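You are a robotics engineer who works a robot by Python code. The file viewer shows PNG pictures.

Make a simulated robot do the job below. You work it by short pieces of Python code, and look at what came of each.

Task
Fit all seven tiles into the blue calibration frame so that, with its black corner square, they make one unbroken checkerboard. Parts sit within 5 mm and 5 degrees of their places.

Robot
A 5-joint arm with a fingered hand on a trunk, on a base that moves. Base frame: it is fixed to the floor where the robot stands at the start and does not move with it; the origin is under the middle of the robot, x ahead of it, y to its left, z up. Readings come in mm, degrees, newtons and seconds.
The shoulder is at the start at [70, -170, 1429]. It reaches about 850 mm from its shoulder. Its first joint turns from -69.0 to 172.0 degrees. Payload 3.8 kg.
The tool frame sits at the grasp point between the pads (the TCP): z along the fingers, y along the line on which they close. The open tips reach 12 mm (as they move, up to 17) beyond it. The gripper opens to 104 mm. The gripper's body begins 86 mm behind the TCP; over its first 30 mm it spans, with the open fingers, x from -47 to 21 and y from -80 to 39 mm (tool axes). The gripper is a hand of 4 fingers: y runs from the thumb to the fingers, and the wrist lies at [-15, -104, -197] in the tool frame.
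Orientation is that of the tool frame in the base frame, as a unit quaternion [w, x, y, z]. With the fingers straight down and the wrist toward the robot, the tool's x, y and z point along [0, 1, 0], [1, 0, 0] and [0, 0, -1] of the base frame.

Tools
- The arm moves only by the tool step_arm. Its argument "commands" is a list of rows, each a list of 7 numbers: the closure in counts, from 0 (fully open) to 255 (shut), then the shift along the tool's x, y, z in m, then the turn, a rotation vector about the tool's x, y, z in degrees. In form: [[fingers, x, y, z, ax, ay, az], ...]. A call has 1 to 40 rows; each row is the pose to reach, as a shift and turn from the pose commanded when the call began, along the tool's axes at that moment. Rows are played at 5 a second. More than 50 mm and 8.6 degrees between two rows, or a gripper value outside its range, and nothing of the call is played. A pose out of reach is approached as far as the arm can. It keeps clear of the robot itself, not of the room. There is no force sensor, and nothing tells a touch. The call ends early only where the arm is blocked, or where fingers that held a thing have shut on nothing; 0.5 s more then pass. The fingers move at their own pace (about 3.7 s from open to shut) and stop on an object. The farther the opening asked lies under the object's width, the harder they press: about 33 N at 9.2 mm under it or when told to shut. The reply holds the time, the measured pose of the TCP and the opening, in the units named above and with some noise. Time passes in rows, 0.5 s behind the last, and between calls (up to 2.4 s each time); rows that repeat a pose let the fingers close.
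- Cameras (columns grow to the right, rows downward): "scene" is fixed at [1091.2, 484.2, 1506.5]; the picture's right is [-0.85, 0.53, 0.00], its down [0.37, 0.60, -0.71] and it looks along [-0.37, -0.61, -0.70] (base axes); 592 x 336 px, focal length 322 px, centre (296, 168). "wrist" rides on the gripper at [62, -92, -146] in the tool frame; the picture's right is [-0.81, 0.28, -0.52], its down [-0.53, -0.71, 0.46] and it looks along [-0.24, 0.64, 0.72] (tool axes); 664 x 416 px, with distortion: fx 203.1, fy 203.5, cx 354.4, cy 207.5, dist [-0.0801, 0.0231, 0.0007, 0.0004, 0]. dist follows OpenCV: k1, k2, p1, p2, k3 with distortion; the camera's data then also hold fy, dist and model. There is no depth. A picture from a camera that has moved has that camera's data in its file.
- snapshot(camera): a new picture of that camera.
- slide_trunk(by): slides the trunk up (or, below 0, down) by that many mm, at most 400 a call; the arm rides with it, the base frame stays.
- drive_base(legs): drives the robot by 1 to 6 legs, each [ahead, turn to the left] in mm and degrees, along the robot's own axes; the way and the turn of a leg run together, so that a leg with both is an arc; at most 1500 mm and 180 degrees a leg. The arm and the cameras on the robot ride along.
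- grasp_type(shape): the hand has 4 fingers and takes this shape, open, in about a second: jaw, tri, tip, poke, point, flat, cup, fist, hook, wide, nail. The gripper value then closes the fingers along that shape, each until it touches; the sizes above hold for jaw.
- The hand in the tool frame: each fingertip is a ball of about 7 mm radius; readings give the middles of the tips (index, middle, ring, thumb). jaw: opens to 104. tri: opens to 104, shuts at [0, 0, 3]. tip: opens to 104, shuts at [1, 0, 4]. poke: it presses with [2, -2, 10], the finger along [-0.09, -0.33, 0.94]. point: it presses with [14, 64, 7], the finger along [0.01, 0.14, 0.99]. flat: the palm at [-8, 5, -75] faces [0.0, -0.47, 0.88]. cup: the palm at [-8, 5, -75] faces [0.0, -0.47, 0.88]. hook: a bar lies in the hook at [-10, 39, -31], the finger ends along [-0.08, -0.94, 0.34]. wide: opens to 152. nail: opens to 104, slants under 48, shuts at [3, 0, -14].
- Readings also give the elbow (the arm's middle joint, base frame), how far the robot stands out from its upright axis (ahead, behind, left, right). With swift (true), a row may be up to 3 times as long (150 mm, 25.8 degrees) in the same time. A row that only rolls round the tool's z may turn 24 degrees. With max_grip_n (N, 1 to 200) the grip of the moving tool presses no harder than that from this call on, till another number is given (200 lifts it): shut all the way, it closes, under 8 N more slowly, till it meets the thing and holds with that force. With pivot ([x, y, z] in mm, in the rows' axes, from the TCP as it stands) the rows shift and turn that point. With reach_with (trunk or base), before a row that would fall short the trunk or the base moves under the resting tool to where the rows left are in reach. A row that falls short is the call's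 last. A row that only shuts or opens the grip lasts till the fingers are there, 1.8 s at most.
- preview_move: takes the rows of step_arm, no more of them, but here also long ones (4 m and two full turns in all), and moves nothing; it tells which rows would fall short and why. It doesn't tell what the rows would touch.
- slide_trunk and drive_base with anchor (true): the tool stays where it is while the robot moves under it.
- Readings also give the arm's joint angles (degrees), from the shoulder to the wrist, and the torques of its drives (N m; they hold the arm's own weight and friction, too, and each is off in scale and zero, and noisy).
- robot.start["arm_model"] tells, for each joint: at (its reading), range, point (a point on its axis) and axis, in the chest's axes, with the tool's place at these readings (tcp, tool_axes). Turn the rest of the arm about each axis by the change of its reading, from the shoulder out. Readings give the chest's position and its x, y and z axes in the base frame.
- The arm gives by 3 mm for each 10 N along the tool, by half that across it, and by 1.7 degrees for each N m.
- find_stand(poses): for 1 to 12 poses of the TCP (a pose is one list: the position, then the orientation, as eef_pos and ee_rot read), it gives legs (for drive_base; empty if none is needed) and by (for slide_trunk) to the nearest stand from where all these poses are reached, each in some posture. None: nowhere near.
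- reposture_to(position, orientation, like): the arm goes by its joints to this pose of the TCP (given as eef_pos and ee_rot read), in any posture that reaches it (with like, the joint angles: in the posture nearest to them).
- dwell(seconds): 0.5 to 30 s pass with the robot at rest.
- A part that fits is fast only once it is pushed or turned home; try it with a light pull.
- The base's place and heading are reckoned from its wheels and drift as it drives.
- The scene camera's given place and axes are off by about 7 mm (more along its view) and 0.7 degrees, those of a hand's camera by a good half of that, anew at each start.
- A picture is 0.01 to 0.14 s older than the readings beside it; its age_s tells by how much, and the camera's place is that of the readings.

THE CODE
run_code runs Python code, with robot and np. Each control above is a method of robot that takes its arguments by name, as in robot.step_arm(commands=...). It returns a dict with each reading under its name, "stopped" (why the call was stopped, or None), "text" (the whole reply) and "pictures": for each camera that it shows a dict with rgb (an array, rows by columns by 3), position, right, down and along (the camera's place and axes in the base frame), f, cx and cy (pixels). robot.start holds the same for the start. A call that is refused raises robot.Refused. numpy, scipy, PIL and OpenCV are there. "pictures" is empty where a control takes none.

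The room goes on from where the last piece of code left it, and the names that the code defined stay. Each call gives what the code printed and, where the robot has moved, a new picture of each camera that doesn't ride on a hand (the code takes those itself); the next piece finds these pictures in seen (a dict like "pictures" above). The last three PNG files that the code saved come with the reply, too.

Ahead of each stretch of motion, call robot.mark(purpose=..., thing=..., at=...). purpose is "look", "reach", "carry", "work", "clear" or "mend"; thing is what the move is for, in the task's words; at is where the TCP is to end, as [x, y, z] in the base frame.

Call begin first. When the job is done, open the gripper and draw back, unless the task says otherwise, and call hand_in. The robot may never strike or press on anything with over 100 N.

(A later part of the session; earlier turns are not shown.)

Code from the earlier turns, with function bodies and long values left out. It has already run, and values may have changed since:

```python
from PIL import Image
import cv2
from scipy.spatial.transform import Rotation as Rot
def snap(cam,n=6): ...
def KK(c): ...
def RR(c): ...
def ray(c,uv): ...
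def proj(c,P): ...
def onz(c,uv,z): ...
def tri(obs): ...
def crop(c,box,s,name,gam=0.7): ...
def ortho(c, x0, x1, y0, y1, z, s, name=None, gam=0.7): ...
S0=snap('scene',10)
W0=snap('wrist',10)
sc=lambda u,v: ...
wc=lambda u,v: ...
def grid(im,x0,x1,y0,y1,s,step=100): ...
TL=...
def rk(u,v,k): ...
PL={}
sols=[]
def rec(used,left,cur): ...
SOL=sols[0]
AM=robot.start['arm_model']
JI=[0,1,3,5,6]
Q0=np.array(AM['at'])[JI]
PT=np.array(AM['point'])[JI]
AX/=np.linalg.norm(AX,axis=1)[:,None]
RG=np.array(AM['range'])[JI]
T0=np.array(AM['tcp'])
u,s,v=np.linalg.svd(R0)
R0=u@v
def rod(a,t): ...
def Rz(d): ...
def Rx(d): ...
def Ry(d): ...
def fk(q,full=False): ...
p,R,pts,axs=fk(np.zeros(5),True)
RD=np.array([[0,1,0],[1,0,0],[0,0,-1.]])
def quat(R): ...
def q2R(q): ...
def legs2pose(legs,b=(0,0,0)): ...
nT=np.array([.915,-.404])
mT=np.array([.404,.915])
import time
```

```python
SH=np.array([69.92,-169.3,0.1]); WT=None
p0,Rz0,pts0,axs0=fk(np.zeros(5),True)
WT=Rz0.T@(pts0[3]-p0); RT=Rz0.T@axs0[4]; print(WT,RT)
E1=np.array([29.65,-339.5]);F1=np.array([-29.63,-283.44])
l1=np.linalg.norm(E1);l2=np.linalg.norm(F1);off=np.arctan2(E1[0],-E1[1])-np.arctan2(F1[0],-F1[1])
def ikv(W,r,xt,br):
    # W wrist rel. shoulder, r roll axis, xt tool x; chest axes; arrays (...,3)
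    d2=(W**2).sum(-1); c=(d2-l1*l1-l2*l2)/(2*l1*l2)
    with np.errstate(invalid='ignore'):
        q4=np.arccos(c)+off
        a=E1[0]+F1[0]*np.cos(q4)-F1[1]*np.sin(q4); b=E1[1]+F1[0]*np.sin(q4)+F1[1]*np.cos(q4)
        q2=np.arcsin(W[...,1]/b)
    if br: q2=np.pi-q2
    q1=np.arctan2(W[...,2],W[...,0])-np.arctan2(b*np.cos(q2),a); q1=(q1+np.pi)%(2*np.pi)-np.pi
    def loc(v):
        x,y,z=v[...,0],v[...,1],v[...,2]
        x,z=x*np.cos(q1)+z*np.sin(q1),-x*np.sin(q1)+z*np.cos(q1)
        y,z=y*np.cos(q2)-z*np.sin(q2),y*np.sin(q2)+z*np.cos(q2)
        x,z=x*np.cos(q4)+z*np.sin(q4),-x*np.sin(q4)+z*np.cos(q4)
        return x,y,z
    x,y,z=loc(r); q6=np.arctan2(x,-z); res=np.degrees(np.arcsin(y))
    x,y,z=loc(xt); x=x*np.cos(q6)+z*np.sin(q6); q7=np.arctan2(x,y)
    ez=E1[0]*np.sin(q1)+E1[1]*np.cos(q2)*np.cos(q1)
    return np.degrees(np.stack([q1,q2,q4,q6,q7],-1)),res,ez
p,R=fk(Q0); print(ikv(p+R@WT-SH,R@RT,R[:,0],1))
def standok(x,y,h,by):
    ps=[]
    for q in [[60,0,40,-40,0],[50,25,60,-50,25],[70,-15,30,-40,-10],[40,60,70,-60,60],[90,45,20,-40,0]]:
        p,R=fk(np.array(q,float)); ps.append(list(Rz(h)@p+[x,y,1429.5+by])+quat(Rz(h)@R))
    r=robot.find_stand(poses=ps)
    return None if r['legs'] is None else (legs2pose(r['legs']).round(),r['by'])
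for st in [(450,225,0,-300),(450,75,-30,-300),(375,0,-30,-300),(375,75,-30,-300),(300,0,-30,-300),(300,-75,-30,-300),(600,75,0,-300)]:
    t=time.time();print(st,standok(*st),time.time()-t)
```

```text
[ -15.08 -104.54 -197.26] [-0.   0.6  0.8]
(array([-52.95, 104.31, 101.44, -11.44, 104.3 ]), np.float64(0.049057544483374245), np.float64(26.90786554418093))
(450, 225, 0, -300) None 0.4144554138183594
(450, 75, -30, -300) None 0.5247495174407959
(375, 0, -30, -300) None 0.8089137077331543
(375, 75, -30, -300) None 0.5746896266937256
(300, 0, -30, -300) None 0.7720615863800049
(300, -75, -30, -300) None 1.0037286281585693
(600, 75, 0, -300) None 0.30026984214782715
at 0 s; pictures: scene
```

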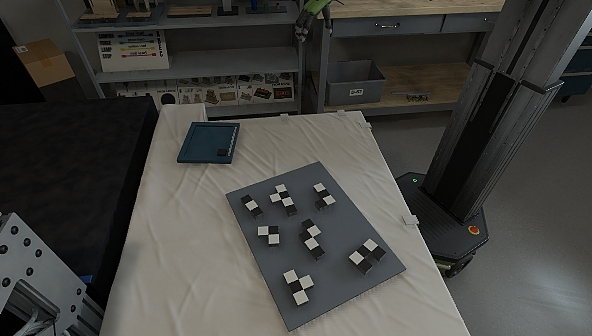

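```python
QS=[[60,0,40,-40,0],[50,25,60,-50,25],[70,-15,30,-40,-10],[40,60,70,-60,60],[90,45,20,-40,0]]
print([fk(np.array(q,float))[0] for q in QS])
def standok(x,y,h,by,qs=QS):
    ps=[]
    for q in qs:
        p,R=fk(np.array(q,float)); ps.append([float(a) for a in list(Rz(h)@p+[x,y,1429.5+by])+quat(Rz(h)@R)])
    r=robot.find_stand(poses=ps)
    return None if r['legs'] is None else (legs2pose(r['legs']).round(),r['by'])
for st in [(0,0,0,0),(0,0,0,-200),(150,150,15,-200),(450,225,0,-200),(375,75,-30,-200),(600,75,0,-200)]:
    print(st,[standok(*st,qs=QS[:n]) for n in (1,2,3,5)])
```

```text
[array([ 836.39, -154.32, -264.62]), array([ 760.65, -451.34, -222.4 ]), array([ 827.63,   48.81, -200.45]), array([ 555.2 , -741.06,  -80.7 ]), array([ 654.03, -732.19,   -9.4 ])]
(0, 0, 0, 0) [(array([150.,   0.,   0.]), 0.0), (array([ 75., -75.,  30.]), -400.0), None, None]
(0, 0, 0, -200) [(array([150.,   0.,   0.]), -100.0), (array([75.,  0.,  0.]), -100.0), None, None]
(150, 150, 15, -200) [(array([375., 300.,  30.]), 0.0), None, None, None]
(450, 225, 0, -200) [(array([450., 225.,   0.]), -300.0), None, None, None]
(375, 75, -30, -200) [(array([300.,  75.,  15.]), -200.0), None, None, None]
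(600, 75, 0, -200) [None, None, None, None]
at 0 s; pictures: scene
```

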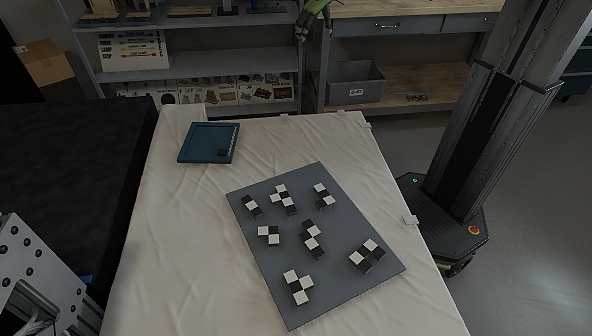

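```python
QS=[[10,5,100,-60,0],[20,35,100,-70,25],[-53,104,101,-11,104],[30,60,100,-60,60]]
print([fk(np.array(q,float))[0] for q in QS])
for st in [(0,0,0,0),(150,150,15,-200),(450,225,0,-200),(375,75,-30,-200),(600,75,0,-200)]:
    print(st,[standok(*st,qs=QS[:n]) for n in (2,3,4)])
```

```text
[array([ 580.73, -198.92, -428.03]), array([ 599.9 , -446.05, -280.34]), array([ 423.95, -459.43, -401.66]), array([ 600.78, -575.69,  -14.89])]
(0, 0, 0, 0) [(array([0, 0, 0]), 0.0), (array([0, 0, 0]), 0.0), (array([0, 0, 0]), 0.0)]
(150, 150, 15, -200) [(array([150., 150.,  15.]), -200.0), (array([150., 150.,  15.]), -200.0), (array([150., 150.,  15.]), -200.0)]
(450, 225, 0, -200) [(array([450., 225.,   0.]), -200.0), (array([450., 225.,   0.]), -200.0), (array([450., 225.,   0.]), -200.0)]
(375, 75, -30, -200) [(array([375.,  75., -30.]), -200.0), (array([375.,  75., -30.]), -200.0), (array([375.,  75., -30.]), -200.0)]
(600, 75, 0, -200) [None, None, None]
at 0 s; pictures: scene
```

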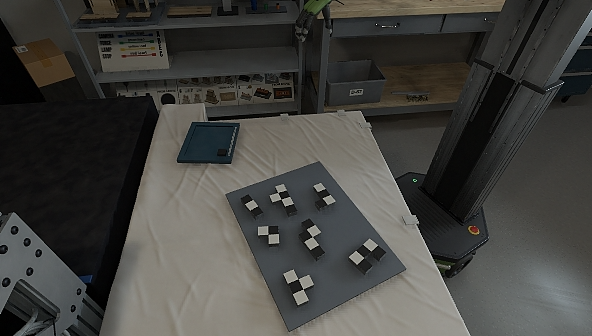

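```python
FREE={}
def isfree(x,y,h,by=-200):
    k=(x,y,h,by)
    if k not in FREE:
        r=standok(x,y,h,by,qs=QS[:3]); FREE[k]=r is not None and np.allclose(r[0],[x,y,h],atol=2)
    return FREE[k]
t=time.time()
cells=[(x,y) for y in (-150,-75,0,75,150,225,300,375) for x in range(0,601,75) if -20<386-np.array([x,y])@nT<260]
for x,y in cells:
    print((x,y),'d',round(386-np.array([x,y])@nT),'al',round(np.array([x,y])@mT+181),' '.join(f"{h}:{'Y' if isfree(x,y,h) else '.'}" for h in (-45,-30,-15,0,15,30,45,60)))
    if time.time()-t>200:break
```

```text
(75, -150) d 257 al 74 -45:. -30:Y -15:Y 0:Y 15:Y 30:Y 45:. 60:.
(150, -150) d 188 al 104 -45:. -30:. -15:. 0:. 15:. 30:. 45:. 60:.
(225, -150) d 120 al 135 -45:. -30:. -15:. 0:. 15:. 30:. 45:. 60:.
(300, -150) d 51 al 165 -45:. -30:. -15:. 0:. 15:. 30:. 45:. 60:.
(375, -150) d -18 al 195 -45:. -30:. -15:. 0:. 15:. 30:. 45:. 60:.
(150, -75) d 218 al 173 -45:. -30:. -15:. 0:. 15:. 30:. 45:. 60:.
(225, -75) d 150 al 203 -45:. -30:. -15:. 0:. 15:. 30:. 45:. 60:.
(300, -75) d 81 al 234 -45:. -30:. -15:. 0:. 15:. 30:. 45:. 60:.
(375, -75) d 13 al 264 -45:. -30:. -15:. 0:. 15:. 30:. 45:. 60:.
(150, 0) d 249 al 242 -45:. -30:Y -15:Y 0:Y 15:Y 30:Y 45:. 60:Y
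(225, 0) d 180 al 272 -45:. -30:. -15:. 0:. 15:. 30:. 45:. 60:.
(300, 0) d 112 al 302 -45:. -30:. -15:. 0:. 15:. 30:. 45:. 60:.
(375, 0) d 43 al 332 -45:. -30:. -15:. 0:. 15:. 30:. 45:. 60:.
(225, 75) d 210 al 341 -45:. -30:Y -15:Y 0:Y 15:Y 30:Y 45:. 60:Y
(300, 75) d 142 al 371 -45:. -30:Y -15:Y 0:Y 15:Y 30:Y 45:. 60:.
(375, 75) d 73 al 401 -45:. -30:Y -15:Y 0:. 15:Y 30:. 45:. 60:.
(450, 75) d 5 al 431 -45:. -30:Y -15:Y 0:. 15:. 30:. 45:. 60:.
(225, 150) d 241 al 409 -45:. -30:. -15:Y 0:Y 15:Y 30:Y 45:. 60:Y
(300, 150) d 172 al 439 -45:. -30:Y -15:Y 0:Y 15:Y 30:Y 45:. 60:Y
(375, 150) d 103 al 470 -45:. -30:Y -15:Y 0:Y 15:Y 30:. 45:. 60:.
(450, 150) d 35 al 500 -45:. -30:Y -15:Y 0:. 15:. 30:. 45:. 60:.
(300, 225) d 202 al 508 -45:. -30:. -15:Y 0:Y 15:Y 30:Y 45:. 60:Y
(375, 225) d 134 al 538 -45:. -30:Y -15:Y 0:Y 15:Y 30:Y 45:. 60:.
(450, 225) d 65 al 569 -45:. -30:Y -15:Y 0:Y 15:. 30:. 45:. 60:.
(525, 225) d -3 al 599 -45:. -30:Y -15:Y 0:. 15:. 30:. 45:. 60:.
(300, 300) d 233 al 577 -45:. -30:. -15:Y 0:Y 15:Y 30:Y 45:. 60:Y
(375, 300) d 164 al 607 -45:. -30:. -15:Y 0:Y 15:Y 30:Y 45:. 60:Y
(450, 300) d 95 al 637 -45:. -30:. -15:Y 0:Y 15:Y 30:. 45:. 60:.
(525, 300) d 27 al 668 -45:. -30:Y -15:Y 0:. 15:. 30:. 45:. 60:.
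(375, 375) d 194 al 676 -45:. -30:. -15:Y 0:Y 15:Y 30:Y 45:. 60:Y
(450, 375) d 126 al 706 -45:. -30:. -15:Y 0:Y 15:Y 30:Y 45:. 60:.
(525, 375) d 57 al 736 -45:. -30:Y -15:Y 0:Y 15:. 30:. 45:. 60:.
(600, 375) d -12 al 767 -45:. -30:. -15:. 0:. 15:. 30:. 45:. 60:.
at 0 s; pictures: scene
```

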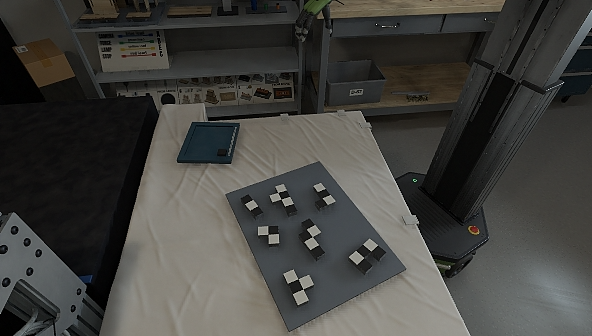

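```python
def pv(rows,**k):
    r=robot.preview_move(commands=rows,**k); return r['text'].split('\n')[0][:260]
for row in [[0,0,0,-0.02,0,0,0],[0,0,0,-0.1,0,0,0],[0,0,0,0.005,0,0,0],[0,0,0,0.02,0,0,0],[0,0,-0.05,0,0,0,0],[0,-0.05,0,0,0,0,0],[0,0,0,0,5,0,0],[0,0,0,0,-5,0,0],[0,0,0,0,0,5,0],[0,0,0,0,0,-5,0],[0,0,0,0,0,0,-30]]:
    print(row,pv([row]))
def rows_from(poses,p,R,g):
    return [[float(g if np.isscalar(g) else g[i])]+[float(a) for a in R.T@(P-p)/1000]+[float(a) for a in Rot.from_matrix(R.T@Q).as_rotvec(degrees=True)] for i,(P,Q) in enumerate(poses)]
p,R=fk(Q0)
for qt in [[10,5,100,-60,0],[30,60,100,-60,60],[60,0,40,-40,0]]:
    ps=[fk(Q0+(np.array(qt)-Q0)*s) for s in np.linspace(0,1,31)[1:]]
    print(qt,pv(rows_from(ps,p,R,0)))
for by in (-300,-400,-500,-600):
    print(by,[isfree(*s,by) for s in [(450,150,-30),(450,225,0),(375,225,30),(375,300,60),(0,0,0)]])
```

```text
[0, 0, 0, -0.02, 0, 0, 0] would fall short: row 1 (row 1: the arm can't take that pose from this posture; short by 20.0 mm and 0.0 degrees; no clear posture reaches the last pose from here; with reach_with the robot looks for a place from which the rows are in reach)
[0, 0, 0, -0.1, 0, 0, 0] would fall short: row 1 (row 1: the arm can't take that pose from this posture; short by 100.0 mm and 0.0 degrees; no clear posture reaches the last pose from here; with reach_with the robot looks for a place from which the rows are in reach)
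[0, 0, 0, 0.005, 0, 0, 0] would fall short: row 1 (row 1: the arm can't take that pose from this posture; short by 4.0 mm and 0.0 degrees; no clear posture reaches the last pose from here; it does with the tool turned by [21.0, -21.0, 0.0] degrees about the base axes; with reach_with t
[0, 0, 0, 0.02, 0, 0, 0] would fall short: row 1 (row 1: the arm can't take that pose from this posture; short by 19.0 mm and 0.0 degrees; no clear posture reaches the last pose from here; with reach_with the robot looks for a place from which the rows are in reach)
[0, 0, -0.05, 0, 0, 0, 0] would fall short: row 1 (row 1: the arm can't take that pose from this posture; short by 49.0 mm and 0.0 degrees; no clear posture reaches the last pose from here; with reach_with the robot looks for a place from which the rows are in reach)
[0, -0.05, 0, 0, 0, 0, 0] every row is in reach
[0, 0, 0, 0, 5, 0, 0] would fall short: row 1 (row 1: the arm can't take that pose from this posture; short by 1.0 mm and 4.0 degrees; no clear posture reaches the last pose from here; it does with the tool turned by [0.0, -15.0, 0.0] degrees about the base axes; with reach_with th
[0, 0, 0, 0, -5, 0, 0] every row is in reach
[0, 0, 0, 0, 0, 5, 0] every row is in reach
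[0, 0, 0, 0, 0, -5, 0] every row is in reach
[0, 0, 0, 0, 0, 0, -30] would fall short: row 1 (row 1: the arm can't take that pose from this posture; short by 2.0 mm and 23.0 degrees; no clear posture reaches the last pose from here; with reach_with the robot looks for a place from which the rows are in reach)
[10, 5, 100, -60, 0] every row is in reach
[30, 60, 100, -60, 60] every row is in reach
[60, 0, 40, -40, 0] every row is in reach
-300 [True, True, True, True, True]
-400 [True, True, True, True, True]
-500 [False, False, True, True, True]
-600 [False, False, False, True, True]
at 0 s; pictures: scene
```

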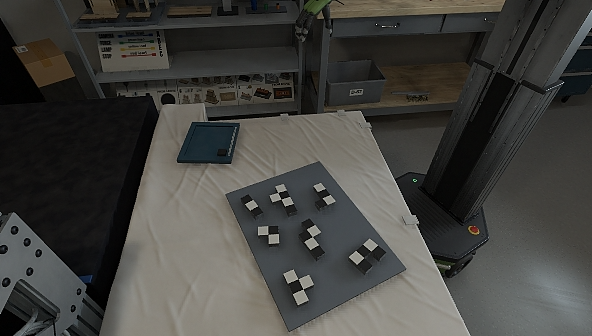

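```python
def ik(p,R,br): return ikv(p+R@WT-SH,R@RT,R[:,0],br)
def app(p,R,row): return p+R@np.array(row[1:4])*1000,R@Rot.from_rotvec(row[4:],degrees=True).as_matrix()
p,R=fk(Q0)
tests=[[0,0,0,-0.02,0,0,0],[0,0,0,0.02,0,0,0],[0,0,0,0.06,0,0,0],[0,0,0.05,0,0,0,0],[0,0,-0.05,0,0,0,0],[0,0.05,0,0,0,0,0],[0,-0.05,0,0,0,0,0],[0,0,0,0,5,0,0],[0,0,0,0,-5,0,0],[0,0,0,0,0,5,0],[0,0,0,0,0,-5,0],[0,0,0,0,0,0,-10],[0,0,0,0,0,0,10]]
import re
def short(t):
    m=re.search(r'row (\d+): .*?short by ([\d.]+) mm and ([\d.]+)',t); return m.groups() if m else t
for qt,br in [(Q0,1),([40,3,50,-40,0],0),([30,60,80,-40,60],0)]:
    ps=[fk(Q0+(np.array(qt)-Q0)*s) for s in np.linspace(0,1,31)[1:]] if br==0 else []
    P,Q=fk(np.array(qt,float));print(qt)
    for row in tests:
        P2,Q2=app(P,Q,row)
        print('  ',row,[round(float(ik(P2-[0,0,dz],Q2,br)[1]),2) for dz in (-30,0,30)],short(pv(rows_from(ps+[(P2,Q2)],p,R,0))))
```

```text
[-53.   104.35 101.43 -11.43 104.35]
   [0, 0, 0, -0.02, 0, 0, 0] [nan, nan, -4.72] ('1', '20.0', '0.0')
   [0, 0, 0, 0.02, 0, 0, 0] [6.36, -8.69, -17.74] ('1', '19.0', '0.0')
   [0, 0, 0, 0.06, 0, 0, 0] [-12.12, -20.07, -25.51] ('1', '59.0', '0.0')
   [0, 0, 0.05, 0, 0, 0, 0] [-1.75, -9.5, -15.81] ('1', '48.0', '0.0')
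   [0, 0, -0.05, 0, 0, 0, 0] [nan, nan, nan] ('1', '49.0', '0.0')
   [0, 0.05, 0, 0, 0, 0, 0] [10.61, -4.02, -12.94] ('1', '36.0', '0.0')
   [0, -0.05, 0, 0, 0, 0, 0] [nan, 0.44, -13.38] every row is in reach
   [0, 0, 0, 0, 5, 0, 0] [19.28, 3.04, -7.16] ('1', '1.0', '4.0')
   [0, 0, 0, 0, -5, 0, 0] [nan, -3.16, -18.0] every row is in reach
   [0, 0, 0, 0, 0, 5, 0] [nan, -1.38, -14.61] every row is in reach
   [0, 0, 0, 0, 0, -5, 0] [nan, 0.1, -10.41] every row is in reach
   [0, 0, 0, 0, 0, 0, -10] [nan, -1.98, -14.85] every row is in reach
   [0, 0, 0, 0, 0, 0, 10] [nan, 1.11, -9.11] every row is in reach
[40, 3, 50, -40, 0]
   [0, 0, 0, -0.02, 0, 0, 0] [0.15, 0.01, -0.12] every row is in reach
   [0, 0, 0, 0.02, 0, 0, 0] [0.1, -0.03, -0.17] every row is in reach
   [0, 0, 0, 0.06, 0, 0, 0] [0.04, nan, nan] ('31', '6.0', '0.0')
   [0, 0, 0.05, 0, 0, 0, 0] [-0.14, nan, nan] ('31', '5.0', '0.0')
   [0, 0, -0.05, 0, 0, 0, 0] [0.27, 0.1, -0.06] every row is in reach
   [0, 0.05, 0, 0, 0, 0, 0] [-5.27, -5.17, -5.07] ('31', '32.0', '1.0')
   [0, -0.05, 0, 0, 0, 0, 0] [5.51, 5.14, 4.78] ('31', '39.0', '1.0')
   [0, 0, 0, 0, 5, 0, 0] [0.04, -0.08, -0.22] every row is in reach
   [0, 0, 0, 0, -5, 0, 0] [0.15, 0.01, -0.12] every row is in reach
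   [0, 0, 0, 0, 0, 5, 0] [5.96, 5.75, 5.53] ('31', '1.0', '5.0')
   [0, 0, 0, 0, 0, -5, 0] [-5.74, -5.79, -5.84] ('31', '1.0', '5.0')
   [0, 0, 0, 0, 0, 0, -10] [8.03, 7.82, 7.6] ('31', '2.0', '8.0')
   [0, 0, 0, 0, 0, 0, 10] [-7.87, -7.92, -7.96] ('31', '2.0', '8.0')
[30, 60, 80, -40, 60]
   [0, 0, 0, -0.02, 0, 0, 0] [3.73, 0.89, -2.07] every row is in reach
   [0, 0, 0, 0.02, 0, 0, 0] [1.58, -0.77, -3.18] every row is in reach
   [0, 0, 0, 0.06, 0, 0, 0] [0.01, -1.88, -3.8] every row is in reach
   [0, 0, 0.05, 0, 0, 0, 0] [5.65, 3.89, 1.82] ('31', '27.0', '1.0')
   [0, 0, -0.05, 0, 0, 0, 0] [-2.06, -5.14, -8.1] ('31', '32.0', '1.0')
   [0, 0.05, 0, 0, 0, 0, 0] [-0.96, -2.88, -5.0] ('31', '21.0', '1.0')
   [0, -0.05, 0, 0, 0, 0, 0] [3.98, 0.76, -2.31] every row is in reach
   [0, 0, 0, 0, 5, 0, 0] [8.41, 6.16, 3.65] ('31', '1.0', '5.0')
   [0, 0, 0, 0, -5, 0, 0] [-3.6, -6.34, -9.06] ('31', '2.0', '5.0')
   [0, 0, 0, 0, 0, 5, 0] [5.11, 2.16, -0.74] every row is in reach
   [0, 0, 0, 0, 0, -5, 0] [-0.88, -3.08, -5.47] ('31', '2.0', '3.0')
   [0, 0, 0, 0, 0, 0, -10] [7.07, 4.06, 1.11] ('31', '2.0', '6.0')
   [0, 0, 0, 0, 0, 0, 10] [-1.85, -3.94, -6.25] ('31', '2.0', '5.0')
at 0 s; pictures: scene
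```

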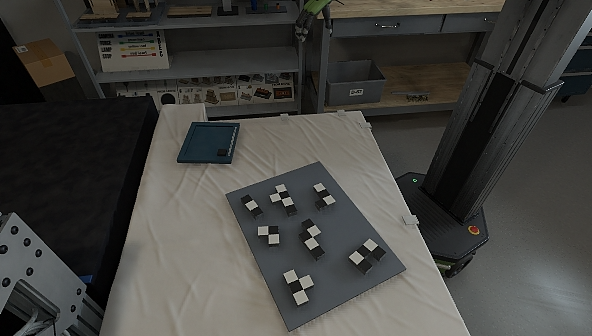

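```python
PITCH=28.0
# tile pose: position of cell (0,0), azimuth of its u axis in the base frame
TP={'T':[903,210,-95],'V':[869,16,-120],'I':[879,-62,-85],'N':[803,134,-90],'Y':[792,-20,-98],'U':[670,217,-80],'L':[677,10,-93]}
FP=np.array([866,-350,-121.])
def tpt(tp,u,v): return np.array(tp[:2])+(Rz(tp[2])@[u*PITCH,v*PITCH,0])[:2]
def f2t(n,u,v):
    k,a,b=SOL[n][:3]; return rk(u-a,v-b,-k)
def wrap(a): return (a+180)%360-180
DEL={n:wrap(FP[2]+90*SOL[n][0]-TP[n][2]) for n in TL};print(DEL)
print({n:np.mean(list(SOL[n][3]),0) for n in TL})
NAZ=np.degrees(np.arctan2(nT[1],nT[0]))
def bxy(al,d): return (386-np.asarray(d))[...,None]*nT+(np.asarray(al)-181)[...,None]*mT
def dmin(h):
    f=np.radians(h-NAZ); return np.maximum(-40*np.cos(f),-180*np.cos(f))+137*np.abs(np.sin(f))+17
def solveh(P,R,B,H,br,hs=np.arange(1030,1481,10.)):
    # B (n,2) base places, H (n) headings -> list of solutions
    W=np.array(P)+R@WT; r=R@RT; xt=R[:,0]
    c,s=np.cos(np.radians(H)),np.sin(np.radians(H))
    def toc(vx,vy,vz): return np.stack([c*vx+s*vy,-s*vx+c*vy,vz+0*c],-1)
    Wc=toc(W[0]-B[:,0],W[1]-B[:,1],W[2])-SH
    Wc=Wc[:,None,:]-hs[None,:,None]*np.array([0,0,1.])
    q,res,ez=ikv(Wc,toc(*r)[:,None],toc(*xt)[:,None],br)
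    ok=((q>RG[:,0]+[4,4,20,5,5])&(q<RG[:,1]-5)).all(-1)&(ez+hs>880)
    return q,res,ok,hs
AL,D,HH=np.meshgrid(np.arange(440,901,20.),np.arange(10,300,10.),np.arange(-50,71,2.),indexing='ij')
m=D>=dmin(HH)+12; AL,D,HH=AL[m],D[m],HH[m]; BB=bxy(AL,D);print(len(AL))
import matplotlib; matplotlib.use('Agg'); import matplotlib.pyplot as plt
```

```text
{'T': np.float64(-26.0), 'V': np.float64(-91.0), 'I': np.float64(54.0), 'N': np.float64(-31.0), 'Y': np.float64(157.0), 'U': np.float64(-131.0), 'L': np.float64(-118.0)}
{'T': array([4.  , 3.75]), 'V': array([4.33, 0.33]), 'I': array([5., 2.]), 'N': array([1.6, 3.6]), 'Y': array([2.4, 1.8]), 'U': array([2. , 0.4]), 'L': array([0.25, 2.25])}
31560
Traceback (most recent call last):
  File "code13", line 28, in <module>
    import matplotlib; matplotlib.use('Agg'); import matplotlib.pyplot as plt
    ^^^^^^^^^^^^^^^^^
ModuleNotFoundError: No module named 'matplotlib'
at 0 s; pictures: none, as the robot has not moved
```

```python
def feas(P,R):
    out=[]
    for br in (0,1):
        q,res,ok,hs=solveh(P,R,BB,HH,br)
        a=np.where(ok,np.abs(res),99); j=a.argmin(1); i=np.nonzero(a.min(1)<0.7)[0]
        out.append(np.c_[AL[i],D[i],HH[i],hs[j[i]],np.full(len(i),br),q[i,j[i]]])
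    return np.vstack(out)
GC={'T':(4,3.5),'V':(4,0.5),'I':(5,2),'N':(2,3.5),'Y':(2,1.5),'U':(2,0),'L':(0,2)}
FE={}
def panel(F,title):
    im=np.full((150,250,3),255,np.uint8)
    for f in F[np.argsort(F[:,1])]:
        col=(0,int(min(255,f[1])),255) if f[4]==0 else (255,int(min(220,f[1])),0)
        x=int((f[2]+50)*2);y=int(145-(f[0]-440)/4); cv2.rectangle(im,(x,y-2*int(f[4])-2),(x+3,y-2*int(f[4])),col,-1)
    for h in (-30,0,30,60): cv2.line(im,((h+50)*2,20),((h+50)*2,150),(150,150,150))
    cv2.putText(im,title,(2,12),0,.45,(0,0,0));cv2.rectangle(im,(0,0),(249,149),(0,0,0));return im
t=time.time();rowsim=[]
for n in TL:
    ims=[]
    for yaw in (-31,59,-121):
        Pp=list(tpt(FP,*GC[n]))+[760];Pk=list(tpt(TP[n],*f2t(n,*GC[n])))+[760]
        FE[n,yaw,'place']=feas(Pp,Rz(yaw)@RD);FE[n,yaw,'pick']=feas(Pk,Rz(yaw-DEL[n])@RD)
        ims+= [panel(FE[n,yaw,'place'],f'{n} place {yaw}'),panel(FE[n,yaw,'pick'],f'pick {wrap(yaw-DEL[n])}')]
    rowsim.append(np.hstack(ims))
Image.fromarray(np.vstack(rowsim)).save('a.png');print(time.time()-t)
```

```text
59.81010556221008
at 0 s; pictures: a.png
```

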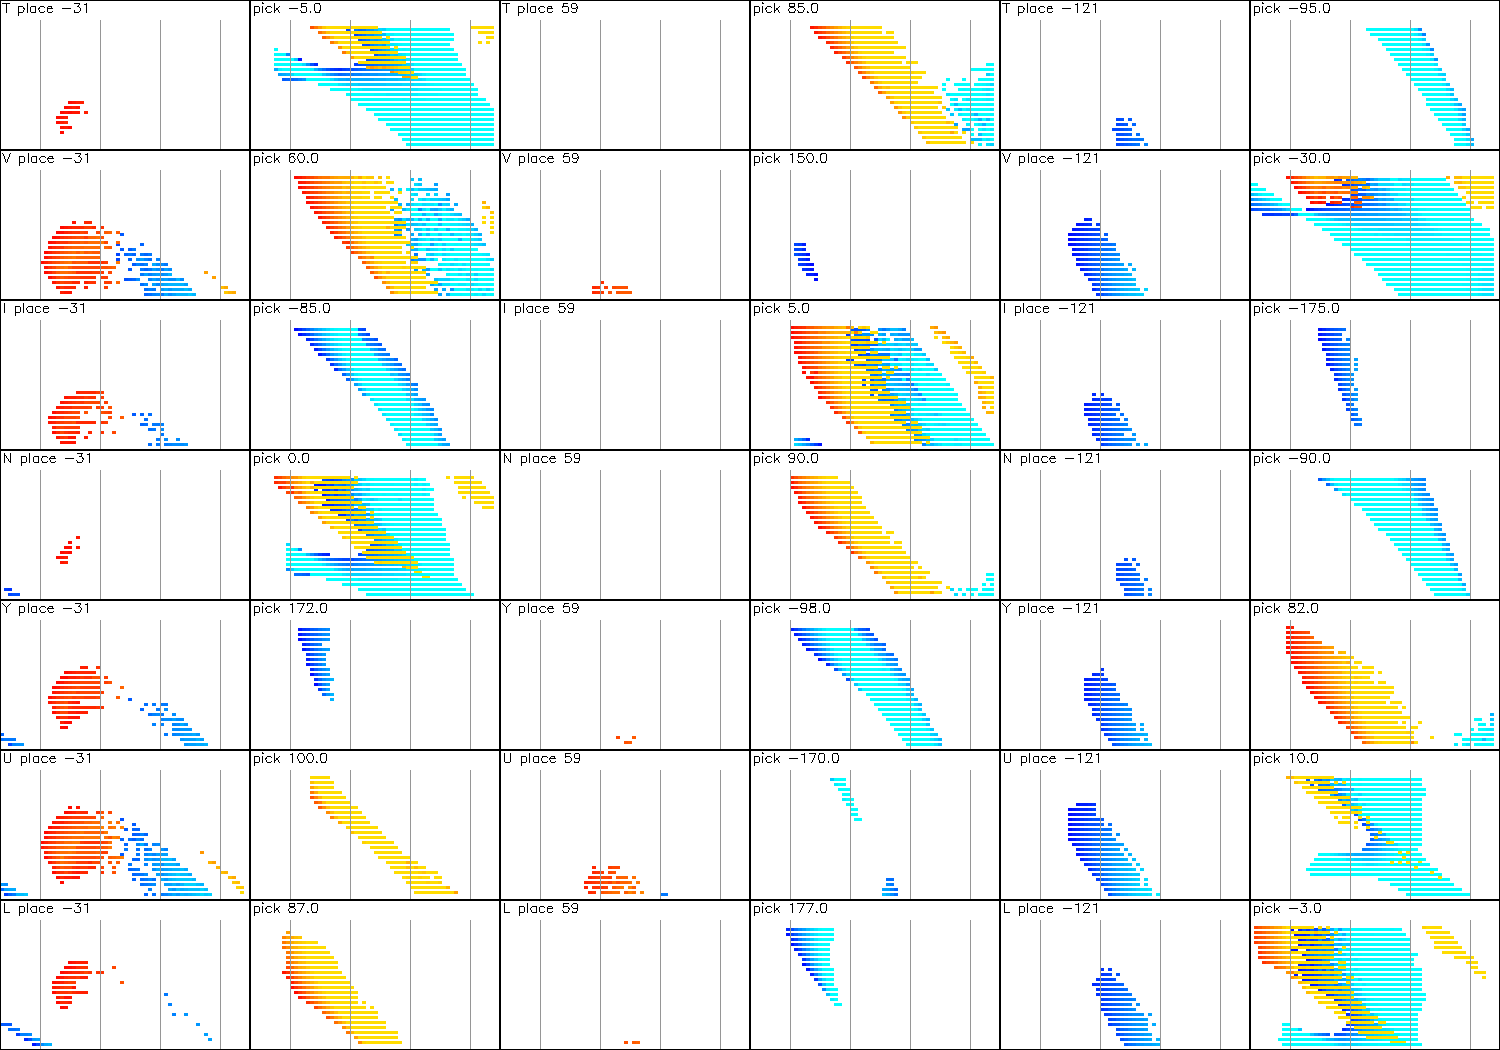

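```python
GR={'U':[(-121,2,0.9)],'L':[(-121,0.5,3.05),(-31,0.95,3)],'N':[(-31,1.85,3.5),(-121,1,4.05)],'T':[(-31,3.95,3.5)],'V':[(-31,3.92,0.5)],'I':[(-121,5,2.05)],'Y':[(-31,2.2,1.5)]}
DEL['I']=-126.
def arc(b,a,t):
    b=np.asarray(b,float);hm=np.radians(b[...,2]+t/2); ch=a*np.sinc(np.radians(t)/2/np.pi)
    return np.stack([b[...,0]+ch*np.cos(hm),b[...,1]+ch*np.sin(hm),b[...,2]+t+0*ch],-1)
FOOT=np.array([(272,-130),(272,130),(110,-309),(0,-309),(-110,-309),(190,-230),(-190,-230),(-272,-130),(-272,130)])
def clear(b):
    d=386-b[...,:2]@nT; c1=d-dmin(b[...,2])
    c,s=np.cos(np.radians(b[...,2]))[...,None],np.sin(np.radians(b[...,2]))[...,None]
    X=b[...,0,None]+c*FOOT[:,0]-s*FOOT[:,1];Y=b[...,1,None]+s*FOOT[:,0]+c*FOOT[:,1]
    n=X*nT[0]+Y*nT[1]-386; al=X*mT[0]+Y*mT[1]+181
    c2=np.hypot(np.maximum(0,np.abs(n-70)-50),np.maximum(0,al-115)).min(-1)
    return c1,c2
def evalpose(P,R,Bs):
    best=np.full(len(Bs),1e9);info=np.zeros((len(Bs),8))
    for br in (0,1):
        q,res,ok,hs=solveh(P,R,Bs[:,:2],Bs[:,2],br,hs=np.arange(1050,1421,10.))
        cross=ok[:,1:]&ok[:,:-1]&(res[:,1:]*res[:,:-1]<=0)
        sens=np.abs(res[:,1:]-res[:,:-1])/10
        qq=q[:,1:]
        mg=np.minimum(qq-RG[:,0],RG[:,1]-qq)
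        cost=np.maximum(0,45-qq[...,2])**2*.5+(np.maximum(0,15-mg)**2).sum(-1)*1.5+np.maximum(0,.03-sens)*3000+np.maximum(0,sens-.12)*1000
        cost=np.where(cross,cost,1e9);j=cost.argmin(1);i=np.arange(len(Bs));c=cost[i,j]
        u=c<best;best[u]=c[u];info[u]=np.c_[hs[j+1],np.full(len(Bs),br),qq[i,j],sens[i,j]][u]
    return best,info
def gposes(n,g):
    yaw,u,v=g
    return (list(tpt(TP[n],*f2t(n,u,v)))+[760],Rz(yaw-DEL[n])@RD),(list(tpt(FP,u,v))+[765],Rz(yaw)@RD)
AL,D,HH=np.meshgrid(np.arange(360,761,10.),np.arange(5,330,5.),np.arange(-44,71,2.),indexing='ij')
BS=np.c_[bxy(AL.ravel(),D.ravel()),HH.ravel()];c1,c2=clear(BS);m=(c1>=8)&(c2>=25);BS=BS[m];CB=np.maximum(0,25-c1[m])*3;print(len(BS))
CAND={};t=time.time()
for n in GR:
    for g in GR[n]:
        for w,(P,R) in zip(('pick','place'),gposes(n,g)):
            c,info=evalpose(P,R,BS);m=c<1e8;CAND[n,g,w]=(BS[m],c[m]+CB[m],info[m])
            if m.any():
                i=(c+CB).argmin();print(n,g,w,m.sum(),round(c[i]+CB[i]),'al',round(BS[i,:2]@mT+181),'d',round(386-BS[i,:2]@nT),BS[i,2],info[i])
            else: print(n,g,w,'none')
print(time.time()-t)
```

```text
112631
U (-121, 2, 0.9) pick 10247 0 al 360 d 230 58.0 [1200.      0.    -19.59   34.51  126.64  -86.3    65.78    0.12]
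U (-121, 2, 0.9) place 2437 0 al 380 d 150 16.0 [1190.      0.     33.04   43.04   45.44  -99.    106.31    0.07]
L (-121, 0.5, 3.05) pick 23340 0 al 360 d 215 32.0 [1210.      0.    -23.82   32.27  128.55  -77.88   55.32    0.1 ]
L (-121, 0.5, 3.05) place 404 0 al 530 d 85 10.0 [1120.      0.     38.29   49.36   44.83  -98.42   94.16    0.03]
L (-31, 0.95, 3) pick 10159 7 al 680 d 230 -10.0 [1060.      1.    -51.85  133.19   95.47   48.89   49.27    0.12]
L (-31, 0.95, 3) place 113 74 al 460 d 60 -40.0 [1140.      0.     52.2    -5.58   44.81  -60.28   -5.72    0.01]
N (-31, 1.85, 3.5) pick 24116 0 al 360 d 155 44.0 [1210.      0.    -17.63   32.42  123.45  -82.57   60.37    0.11]
N (-31, 1.85, 3.5) place 39 87 al 430 d 40 -40.0 [1190.      0.     49.79   -5.48   39.52  -52.6    -5.96    0.01]
N (-121, 1, 4.05) pick 8146 0 al 360 d 175 60.0 [1420.      0.     10.81   23.1    46.3   -87.74  139.45    0.09]
N (-121, 1, 4.05) place 68 50 al 460 d 85 16.0 [1110.      0.     40.34   51.3    41.02  -99.5    96.47    0.03]
T (-31, 3.95, 3.5) pick 21957 0 al 360 d 175 50.0 [1200.      0.      5.47   30.51  100.29  -84.78   57.74    0.08]
T (-31, 3.95, 3.5) place 22 180 al 540 d 10 -18.0 [1060.      1.    -61.14  133.39   70.42    8.84  144.35    0.12]
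V (-31, 3.92, 0.5) pick 27365 51 al 760 d 35 -16.0 [1060.      1.    -45.7   129.83  114.07   23.59   67.77    0.17]
V (-31, 3.92, 0.5) place 3542 31 al 360 d 155 44.0 [1300.      0.    -52.81   60.44   46.93    0.01  122.8     0.15]
I (-121, 5, 2.05) pick 35142 0 al 360 d 180 60.0 [1370.      0.    -38.55   50.51   64.38  -14.23   91.68    0.04]
I (-121, 5, 2.05) place 980 0 al 410 d 80 6.0 [1220.      0.     28.39   41.95   47.49  -91.78  101.17    0.08]
Y (-31, 2.2, 1.5) pick 215 9 al 750 d 15 -20.0 [1390.      0.     22.34   13.44   43.18 -101.18  158.91    0.05]
Y (-31, 2.2, 1.5) place 1169 55 al 440 d 65 -44.0 [1210.      0.     45.     -7.81   44.44  -53.07   -9.27    0.01]
87.82813620567322
at 0 s; pictures: none, as the robot has not moved
```

```python
GR['T']=[(-31,3.95,3.5),(-121,4,4.05)]
AL,D,HH=np.meshgrid(np.arange(320,761,10.),np.arange(5,300,5.),np.arange(-56,71,2.),indexing='ij')
BS=np.c_[bxy(AL.ravel(),D.ravel()),HH.ravel()];c1,c2=clear(BS);m=(c1>=8)&(c2>=25);BS=BS[m];CB=np.maximum(0,25-c1[m])*3+np.maximum(0,60-c2[m]);print(len(BS))
CAND={};t=time.time()
for n in GR:
    for g in GR[n]:
        for w,(P,R) in zip(('pick','place'),gposes(n,g)):
            c,info=evalpose(P,R,BS);m=c<1e8;CAND[n,g,w]=(BS[m],c[m]+CB[m],info[m])
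print(time.time()-t)
rng=np.random.default_rng(0)
def trans(A,B):
    dx=B[None,:,0]-A[:,None,0];dy=B[None,:,1]-A[:,None,1];ch=np.hypot(dx,dy);dh=B[None,:,2]-A[:,None,2]
    de=(np.degrees(np.arctan2(dy,dx))-(A[:,None,2]+dh/2)+90)%180-90
    lat=ch*np.sin(np.radians(de)); de=np.where(np.abs(lat)<4,0,de)
    # biarc: middle heading = mean + 2*de
    return ch+3*(np.abs(dh/2+2*de)+np.abs(dh/2-2*de))+30*(de!=0)
def dp(order):
    st=[(n,GR[n][i],w) for n,i in order for w in ('pick','place')]
    A=np.zeros((1,3));IA=np.r_[1430,1,Q0,0][None];J=np.zeros(1);back=[];sets=[]
    for k in st:
        B,c,info=CAND[k]
        if len(B)>5000:
            i=rng.choice(len(B),5000,replace=False,p=(w:=np.exp(-c/100))/w.sum());B,c,info=B[i],c[i],info[i]
        M=J[:,None]+trans(A,B)+.7*np.abs(IA[:,None,0]-info[None,:,0])+np.abs(IA[:,None,2:7]-info[None,:,2:7]).max(-1)
        back.append(M.argmin(0));J=M.min(0)+c;A=B;IA=info;sets.append((B,c,info))
    i=J.argmin();print('total',J[i]);out=[]
    for s in range(len(st)-1,-1,-1):
        out.append((st[s],sets[s][0][i],sets[s][1][i],sets[s][2][i]));i=back[s][i]
    for k,b,c,info in out[::-1]: print(k,b.round(),'al',round(b[:2]@mT+181),'d',round(386-b[:2]@nT),round(c),info.round(2))
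    return out[::-1]
P1=dp([('U',0),('L',0),('N',1),('T',0),('V',0),('I',0),('Y',0)])
P2=dp([('U',0),('L',0),('T',1),('N',0),('V',0),('I',0),('Y',0)])
P3=dp([('U',0),('V',0),('I',0),('L',0),('T',1),('N',0),('Y',0)])
```

```text
114851
100.3372392654419
total 6305.717811007562
('U', (-121, 2, 0.9), 'pick') [143. 100.  48.] al 330 d 295 3 [1200.      0.     -1.25   25.04  112.    -82.56   44.9     0.07]
('U', (-121, 2, 0.9), 'place') [355. 181.  10.] al 490 d 135 13 [1190.      0.     34.01   45.76   39.81  -90.53   98.93    0.09]
('L', (-121, 0.5, 3.05), 'pick') [350. 183.   6.] al 490 d 140 17 [1230.      0.    -29.08   12.33  132.07  -66.88   18.44    0.03]
('L', (-121, 0.5, 3.05), 'place') [408. 191.  12.] al 520 d 90 21 [1150.      0.     37.98   48.86   38.56  -93.15   96.3     0.07]
('N', (-121, 1, 4.05), 'pick') [299. 118.  54.] al 410 d 160 59 [1360.      0.     -0.79   23.44   76.47 -104.88  138.2     0.07]
('N', (-121, 1, 4.05), 'place') [391. 165.  18.] al 490 d 95 92 [1090.      0.     43.59   56.09   33.54  -95.14   92.62    0.04]
('T', (-31, 3.95, 3.5), 'pick') [326. 128.  46.] al 430 d 140 53 [1180.      0.     -3.62   31.11  116.64  -91.27   59.11    0.1 ]
('T', (-31, 3.95, 3.5), 'place') [509. 222. -14.] al 590 d 10 267 [1060.      1.    -61.6   123.86   60.87   16.62  138.28    0.17]
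('V', (-31, 3.92, 0.5), 'pick') [442. 230.   6.] al 570 d 75 110 [1060.      1.    -42.76  125.61  123.4     3.29   84.01    0.23]
('V', (-31, 3.92, 0.5), 'place') [433. 234. -18.] al 570 d 85 158 [1060.      1.    -60.8   130.97   69.05   10.44  141.91    0.13]
('I', (-121, 5, 2.05), 'pick') [423. 238.  -4.] al 570 d 95 58 [1070.      1.    -48.4   134.54  120.13  -22.82  127.54    0.17]
('I', (-121, 5, 2.05), 'place') [428. 236.   4.] al 570 d 90 76 [1070.      0.     45.72   57.43   33.29  -87.66   79.31    0.03]
('Y', (-31, 2.2, 1.5), 'pick') [537. 298. -16.] al 670 d 15 153 [1410.      0.     20.21    8.58   43.9  -100.53  166.42    0.03]
('Y', (-31, 2.2, 1.5), 'place') [532. 300. -18.] al 670 d 20 152 [1060.      1.    -59.04  123.31   65.06   15.52  134.13    0.17]
total 6323.89190128606
('U', (-121, 2, 0.9), 'pick') [143. 100.  48.] al 330 d 295 3 [1200.      0.     -1.25   25.04  112.    -82.56   44.9     0.07]
('U', (-121, 2, 0.9), 'place') [355. 181.  10.] al 490 d 135 13 [1190.      0.     34.01   45.76   39.81  -90.53   98.93    0.09]
('L', (-121, 0.5, 3.05), 'pick') [337. 178.   6.] al 480 d 150 19 [1220.      0.    -26.01   11.2   132.57  -70.39   17.14    0.03]
('L', (-121, 0.5, 3.05), 'place') [408. 191.  12.] al 520 d 90 21 [1150.      0.     37.98   48.86   38.56  -93.15   96.3     0.07]
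('T', (-121, 4, 4.05), 'pick') [291. 111.  58.] al 400 d 165 47 [1310.      0.     23.24   27.46   50.27 -104.16  135.07    0.07]
('T', (-121, 4, 4.05), 'place') [418. 164.  10.] al 500 d 70 97 [1090.      0.     43.43   55.42   34.82  -91.52   86.85    0.04]
('N', (-31, 1.85, 3.5), 'pick') [325. 140.  32.] al 440 d 145 7 [1190.      0.    -19.38   28.13  131.18  -82.9    48.32    0.09]
('N', (-31, 1.85, 3.5), 'place') [518. 229. -18.] al 600 d 5 214 [1060.      1.    -61.75  133.67   69.35    9.49  144.7     0.12]
('V', (-31, 3.92, 0.5), 'pick') [455. 235.   4.] al 580 d 65 116 [1060.      1.    -43.49  127.54  124.66    2.77   83.59    0.22]
('V', (-31, 3.92, 0.5), 'place') [455. 235. -20.] al 580 d 65 123 [1060.      1.    -59.44  130.78   71.78    9.36  139.96    0.14]
('I', (-121, 5, 2.05), 'pick') [450. 237.  -6.] al 580 d 70 66 [1070.      1.    -47.85  133.94  124.23  -25.57  125.4     0.18]
('I', (-121, 5, 2.05), 'place') [441. 241.   2.] al 580 d 80 74 [1070.      0.     45.07   56.49   35.7   -88.53   78.79    0.02]
('Y', (-31, 2.2, 1.5), 'pick') [537. 298. -16.] al 670 d 15 153 [1410.      0.     20.21    8.58   43.9  -100.53  166.42    0.03]
('Y', (-31, 2.2, 1.5), 'place') [532. 300. -18.] al 670 d 20 152 [1060.      1.    -59.04  123.31   65.06   15.52  134.13    0.17]
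total 6476.701023352556
('U', (-121, 2, 0.9), 'pick') [193. 100.  54.] al 350 d 250 0 [1200.      0.    -12.65   30.2   122.13  -85.45   56.96    0.1 ]
('U', (-121, 2, 0.9), 'place') [318. 186.  14.] al 480 d 170 14 [1100.      0.     41.06   52.6    40.41  -98.13   93.47    0.03]
('V', (-31, 3.92, 0.5), 'pick') [367. 198.  14.] al 510 d 130 85 [1060.      1.    -44.22  126.37  113.99    7.03   90.46    0.21]
('V', (-31, 3.92, 0.5), 'place') [443. 197. -20.] al 540 d 60 134 [1080.      1.    -59.97  133.41   79.53    1.24  142.61    0.13]
('I', (-121, 5, 2.05), 'pick') [443. 197.  -2.] al 540 d 60 77 [1080.      1.    -50.36  135.71  128.17  -33.2   130.17    0.18]
('I', (-121, 5, 2.05), 'place') [443. 197.  -2.] al 540 d 60 0 [1150.      0.     36.03   47.29   44.2   -89.09   87.18    0.06]
('L', (-121, 0.5, 3.05), 'pick') [426. 194.   0.] al 530 d 75 75 [1260.      0.    -39.8     7.6   130.89  -54.25    9.79    0.01]
('L', (-121, 0.5, 3.05), 'place') [421. 196.  10.] al 530 d 80 19 [1150.      0.     36.57   48.01   42.21  -94.67   96.01    0.06]
('T', (-121, 4, 4.05), 'pick') [291. 111.  58.] al 400 d 165 47 [1310.      0.     23.24   27.46   50.27 -104.16  135.07    0.07]
('T', (-121, 4, 4.05), 'place') [418. 164.  10.] al 500 d 70 97 [1090.      0.     43.43   55.42   34.82  -91.52   86.85    0.04]
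('N', (-31, 1.85, 3.5), 'pick') [325. 140.  38.] al 440 d 145 1 [1210.      0.    -27.75   36.89  129.6   -77.27   62.74    0.11]
('N', (-31, 1.85, 3.5), 'place') [526. 248. -16.] al 620 d 5 231 [1060.      1.    -61.32  128.91   66.13   12.28  141.57    0.14]
('Y', (-31, 2.2, 1.5), 'pick') [465. 308. -14.] al 650 d 85 208 [1360.      0.     30.98    9.08   37.1  -104.65  166.8     0.03]
('Y', (-31, 2.2, 1.5), 'place') [533. 288. -20.] al 660 d 15 136 [1060.      1.    -59.11  126.43   68.19   13.19  135.61    0.16]
at 0 s; pictures: none, as the robot has not moved
```

```python
def arcsearch(b0,targets,h0,q0,beam=150,arange=np.arange(-320,321,8.),trange=np.arange(-70,71,1.5),cmin=10):
    states=[(0,np.array(b0,float),h0,np.array(q0),[])]
    A,T=[x.ravel() for x in np.meshgrid(arange,trange)]
    for P,R in targets:
        new=[]
        for J,b,h,q,hist in states:
            B=arc(b,A,T);c1,c2=clear(B);m=(c1>=cmin)&(c2>=30)&(B[:,:2]@mT+181<760)
            for s in (.25,.5,.75):
                d1,d2=clear(arc(b,A*s,T*s));m&=(d1>=cmin-3)&(d2>=28)
            W=np.array(P)+R@WT; hr=np.radians(B[:,2])
            m&=np.hypot(W[0]-B[:,0]-70*np.cos(hr)-169*np.sin(hr),W[1]-B[:,1]-70*np.sin(hr)+169*np.cos(hr))<615
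            if not m.any(): continue
            c,info=evalpose(P,R,B[m])
            c=c+np.maximum(0,25-c1[m])*3+np.maximum(0,60-c2[m])+.6*(np.abs(A[m])+3*np.abs(T[m])+.7*np.abs(info[:,0]-h)+np.abs(info[:,2:7]-q).max(1))
            for i in np.argsort(c)[:(beam*6 if len(states)==1 else 12)][::(6 if len(states)==1 else 3)]:
                if c[i]<1e7:new.append((J+c[i],B[m][i],info[i,0],info[i,2:7],hist+[(A[m][i],T[m][i],B[m][i],c1[m][i],c2[m][i],info[i])]))
        states=sorted(new,key=lambda s:s[0])[:beam]
    if not states: print('none');return None
    print('cost',round(states[0][0]))
    for a,t,b,c1,c2,info in states[0][4]: print((a,t),b.round(1),'al',round(b[:2]@mT+181),'clear',round(c1),round(c2),info)
    return states[0][4]
t=time.time()
H=arcsearch((0,0,0),list(gposes('U',GR['U'][0]))+list(gposes('L',GR['L'][0])),1430,Q0,beam=80);print(time.time()-t)
ps=[robot.snapshot(camera='wrist')['pictures']['wrist'] for i in range(10)]
print(np.std([p['position'] for p in ps],0),np.degrees(np.std([p['along'] for p in ps],0)),np.std([p['rgb'] for p in ps],0).mean())
```

```text
cost 881
(np.float64(104.0), np.float64(51.5)) [90.6 43.7 51.5] al 258 clear 181 70 [1210.      0.      8.76   24.54   96.97  -78.07   43.68    0.06]
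(np.float64(304.0), np.float64(-41.5)) [346.1 195.7  10. ] al 500 clear 88 110 [1130.      0.     37.78   49.22   43.39  -96.65   94.5     0.05]
(np.float64(0.0), np.float64(0.5)) [346.1 195.7  10.5] al 500 clear 87 109 [1240.      0.    -33.28   21.75  130.59  -62.55   31.16    0.04]
(np.float64(80.0), np.float64(-1.0)) [424.9 209.6   9.5] al 544 clear 23 113 [1130.      0.     38.25   49.43   42.29  -95.56   93.72    0.05]
17.786320447921753
[0. 0. 0.] [0. 0. 0.] 3.6275746897034407
at 0 s; pictures: none, as the robot has not moved
```

```python
LOG=[]
def st(r,show=True):
    global LAST
    LAST={k:v for k,v in r.items() if k!='pictures'};LOG.append(LAST)
    if show: print(r['text'] if show=='all' else {k:v for k,v in LAST.items() if k not in('text','stands out','chest axes','joint torques','elbow','shape')})
    return r
robot.mark(purpose='reach',thing='U-shaped tile',at=[697,219,760])
st(robot.grasp_type(shape='tri'),'all')
W1=snap('wrist')
st(robot.drive_base(legs=[[104,51.5]]),'all')
W2=snap('wrist')
crop(W2,(0,0,664,416),2,'a.png',.8)
```

```text
clock: 0.9
eef_pos: [423.7, -457.9, 1026.6]
ee_rot: [-0.001, 0.707, 0.707, 0.001]
grip_width: 102.1
shape: tri
fingertips: [[7.8, 58.2, 2.7], [-8.8, 59.6, 4.0], [-25.1, -6.8, -50.2], [-1.2, -59.0, 2.2]]
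joint angles: [-53.0, 104.4, 0.0, 101.4, 0.0, -11.4, 104.3]
joint torques: [8.33, 8.23, 0.09, 0.07, -0.11, -0.3, 0.07]
elbow: [155.0, -498.5, 1455.3]
trunk travel left (down, up): [-882.0, 58.0]
robot x, y, heading: [-0.7, 2.0, 0.2]
stands out: [501.0, 272.0, 309.0, 564.0]
chest position: [-0.2, -0.1, 1429.5]
chest axes: [[1.0, 0.0, 0.0], [0.0, 1.0, 0.0003], [0.0, -0.0003, 1.0]]
clock: 3.8
eef_pos: [710.4, 94.8, 1028.1]
ee_rot: [0.0, 0.325, 0.946, 0.0]
grip_width: 102.1
shape: tri
fingertips: [[7.8, 58.2, 2.7], [-8.8, 59.6, 4.0], [-24.5, -6.4, -54.9], [-0.3, -59.7, 2.4]]
joint angles: [-53.0, 104.3, 0.0, 101.4, 0.0, -11.4, 104.3]
joint torques: [8.42, 8.08, 0.42, 0.12, -0.1, -0.26, 0.0]
elbow: [577.2, -144.8, 1457.5]
trunk travel left (down, up): [-882.0, 58.0]
robot x, y, heading: [86.0, 40.2, 51.9]
stands out: [500.0, 272.0, 309.0, 564.0]
chest position: [88.4, 41.8, 1429.0]
chest axes: [[0.6145, 0.7889, 0.0005], [-0.7889, 0.6145, 0.0005], [0.0001, -0.0007, 1.0]]
at 4 s; pictures: scene, a.png
```

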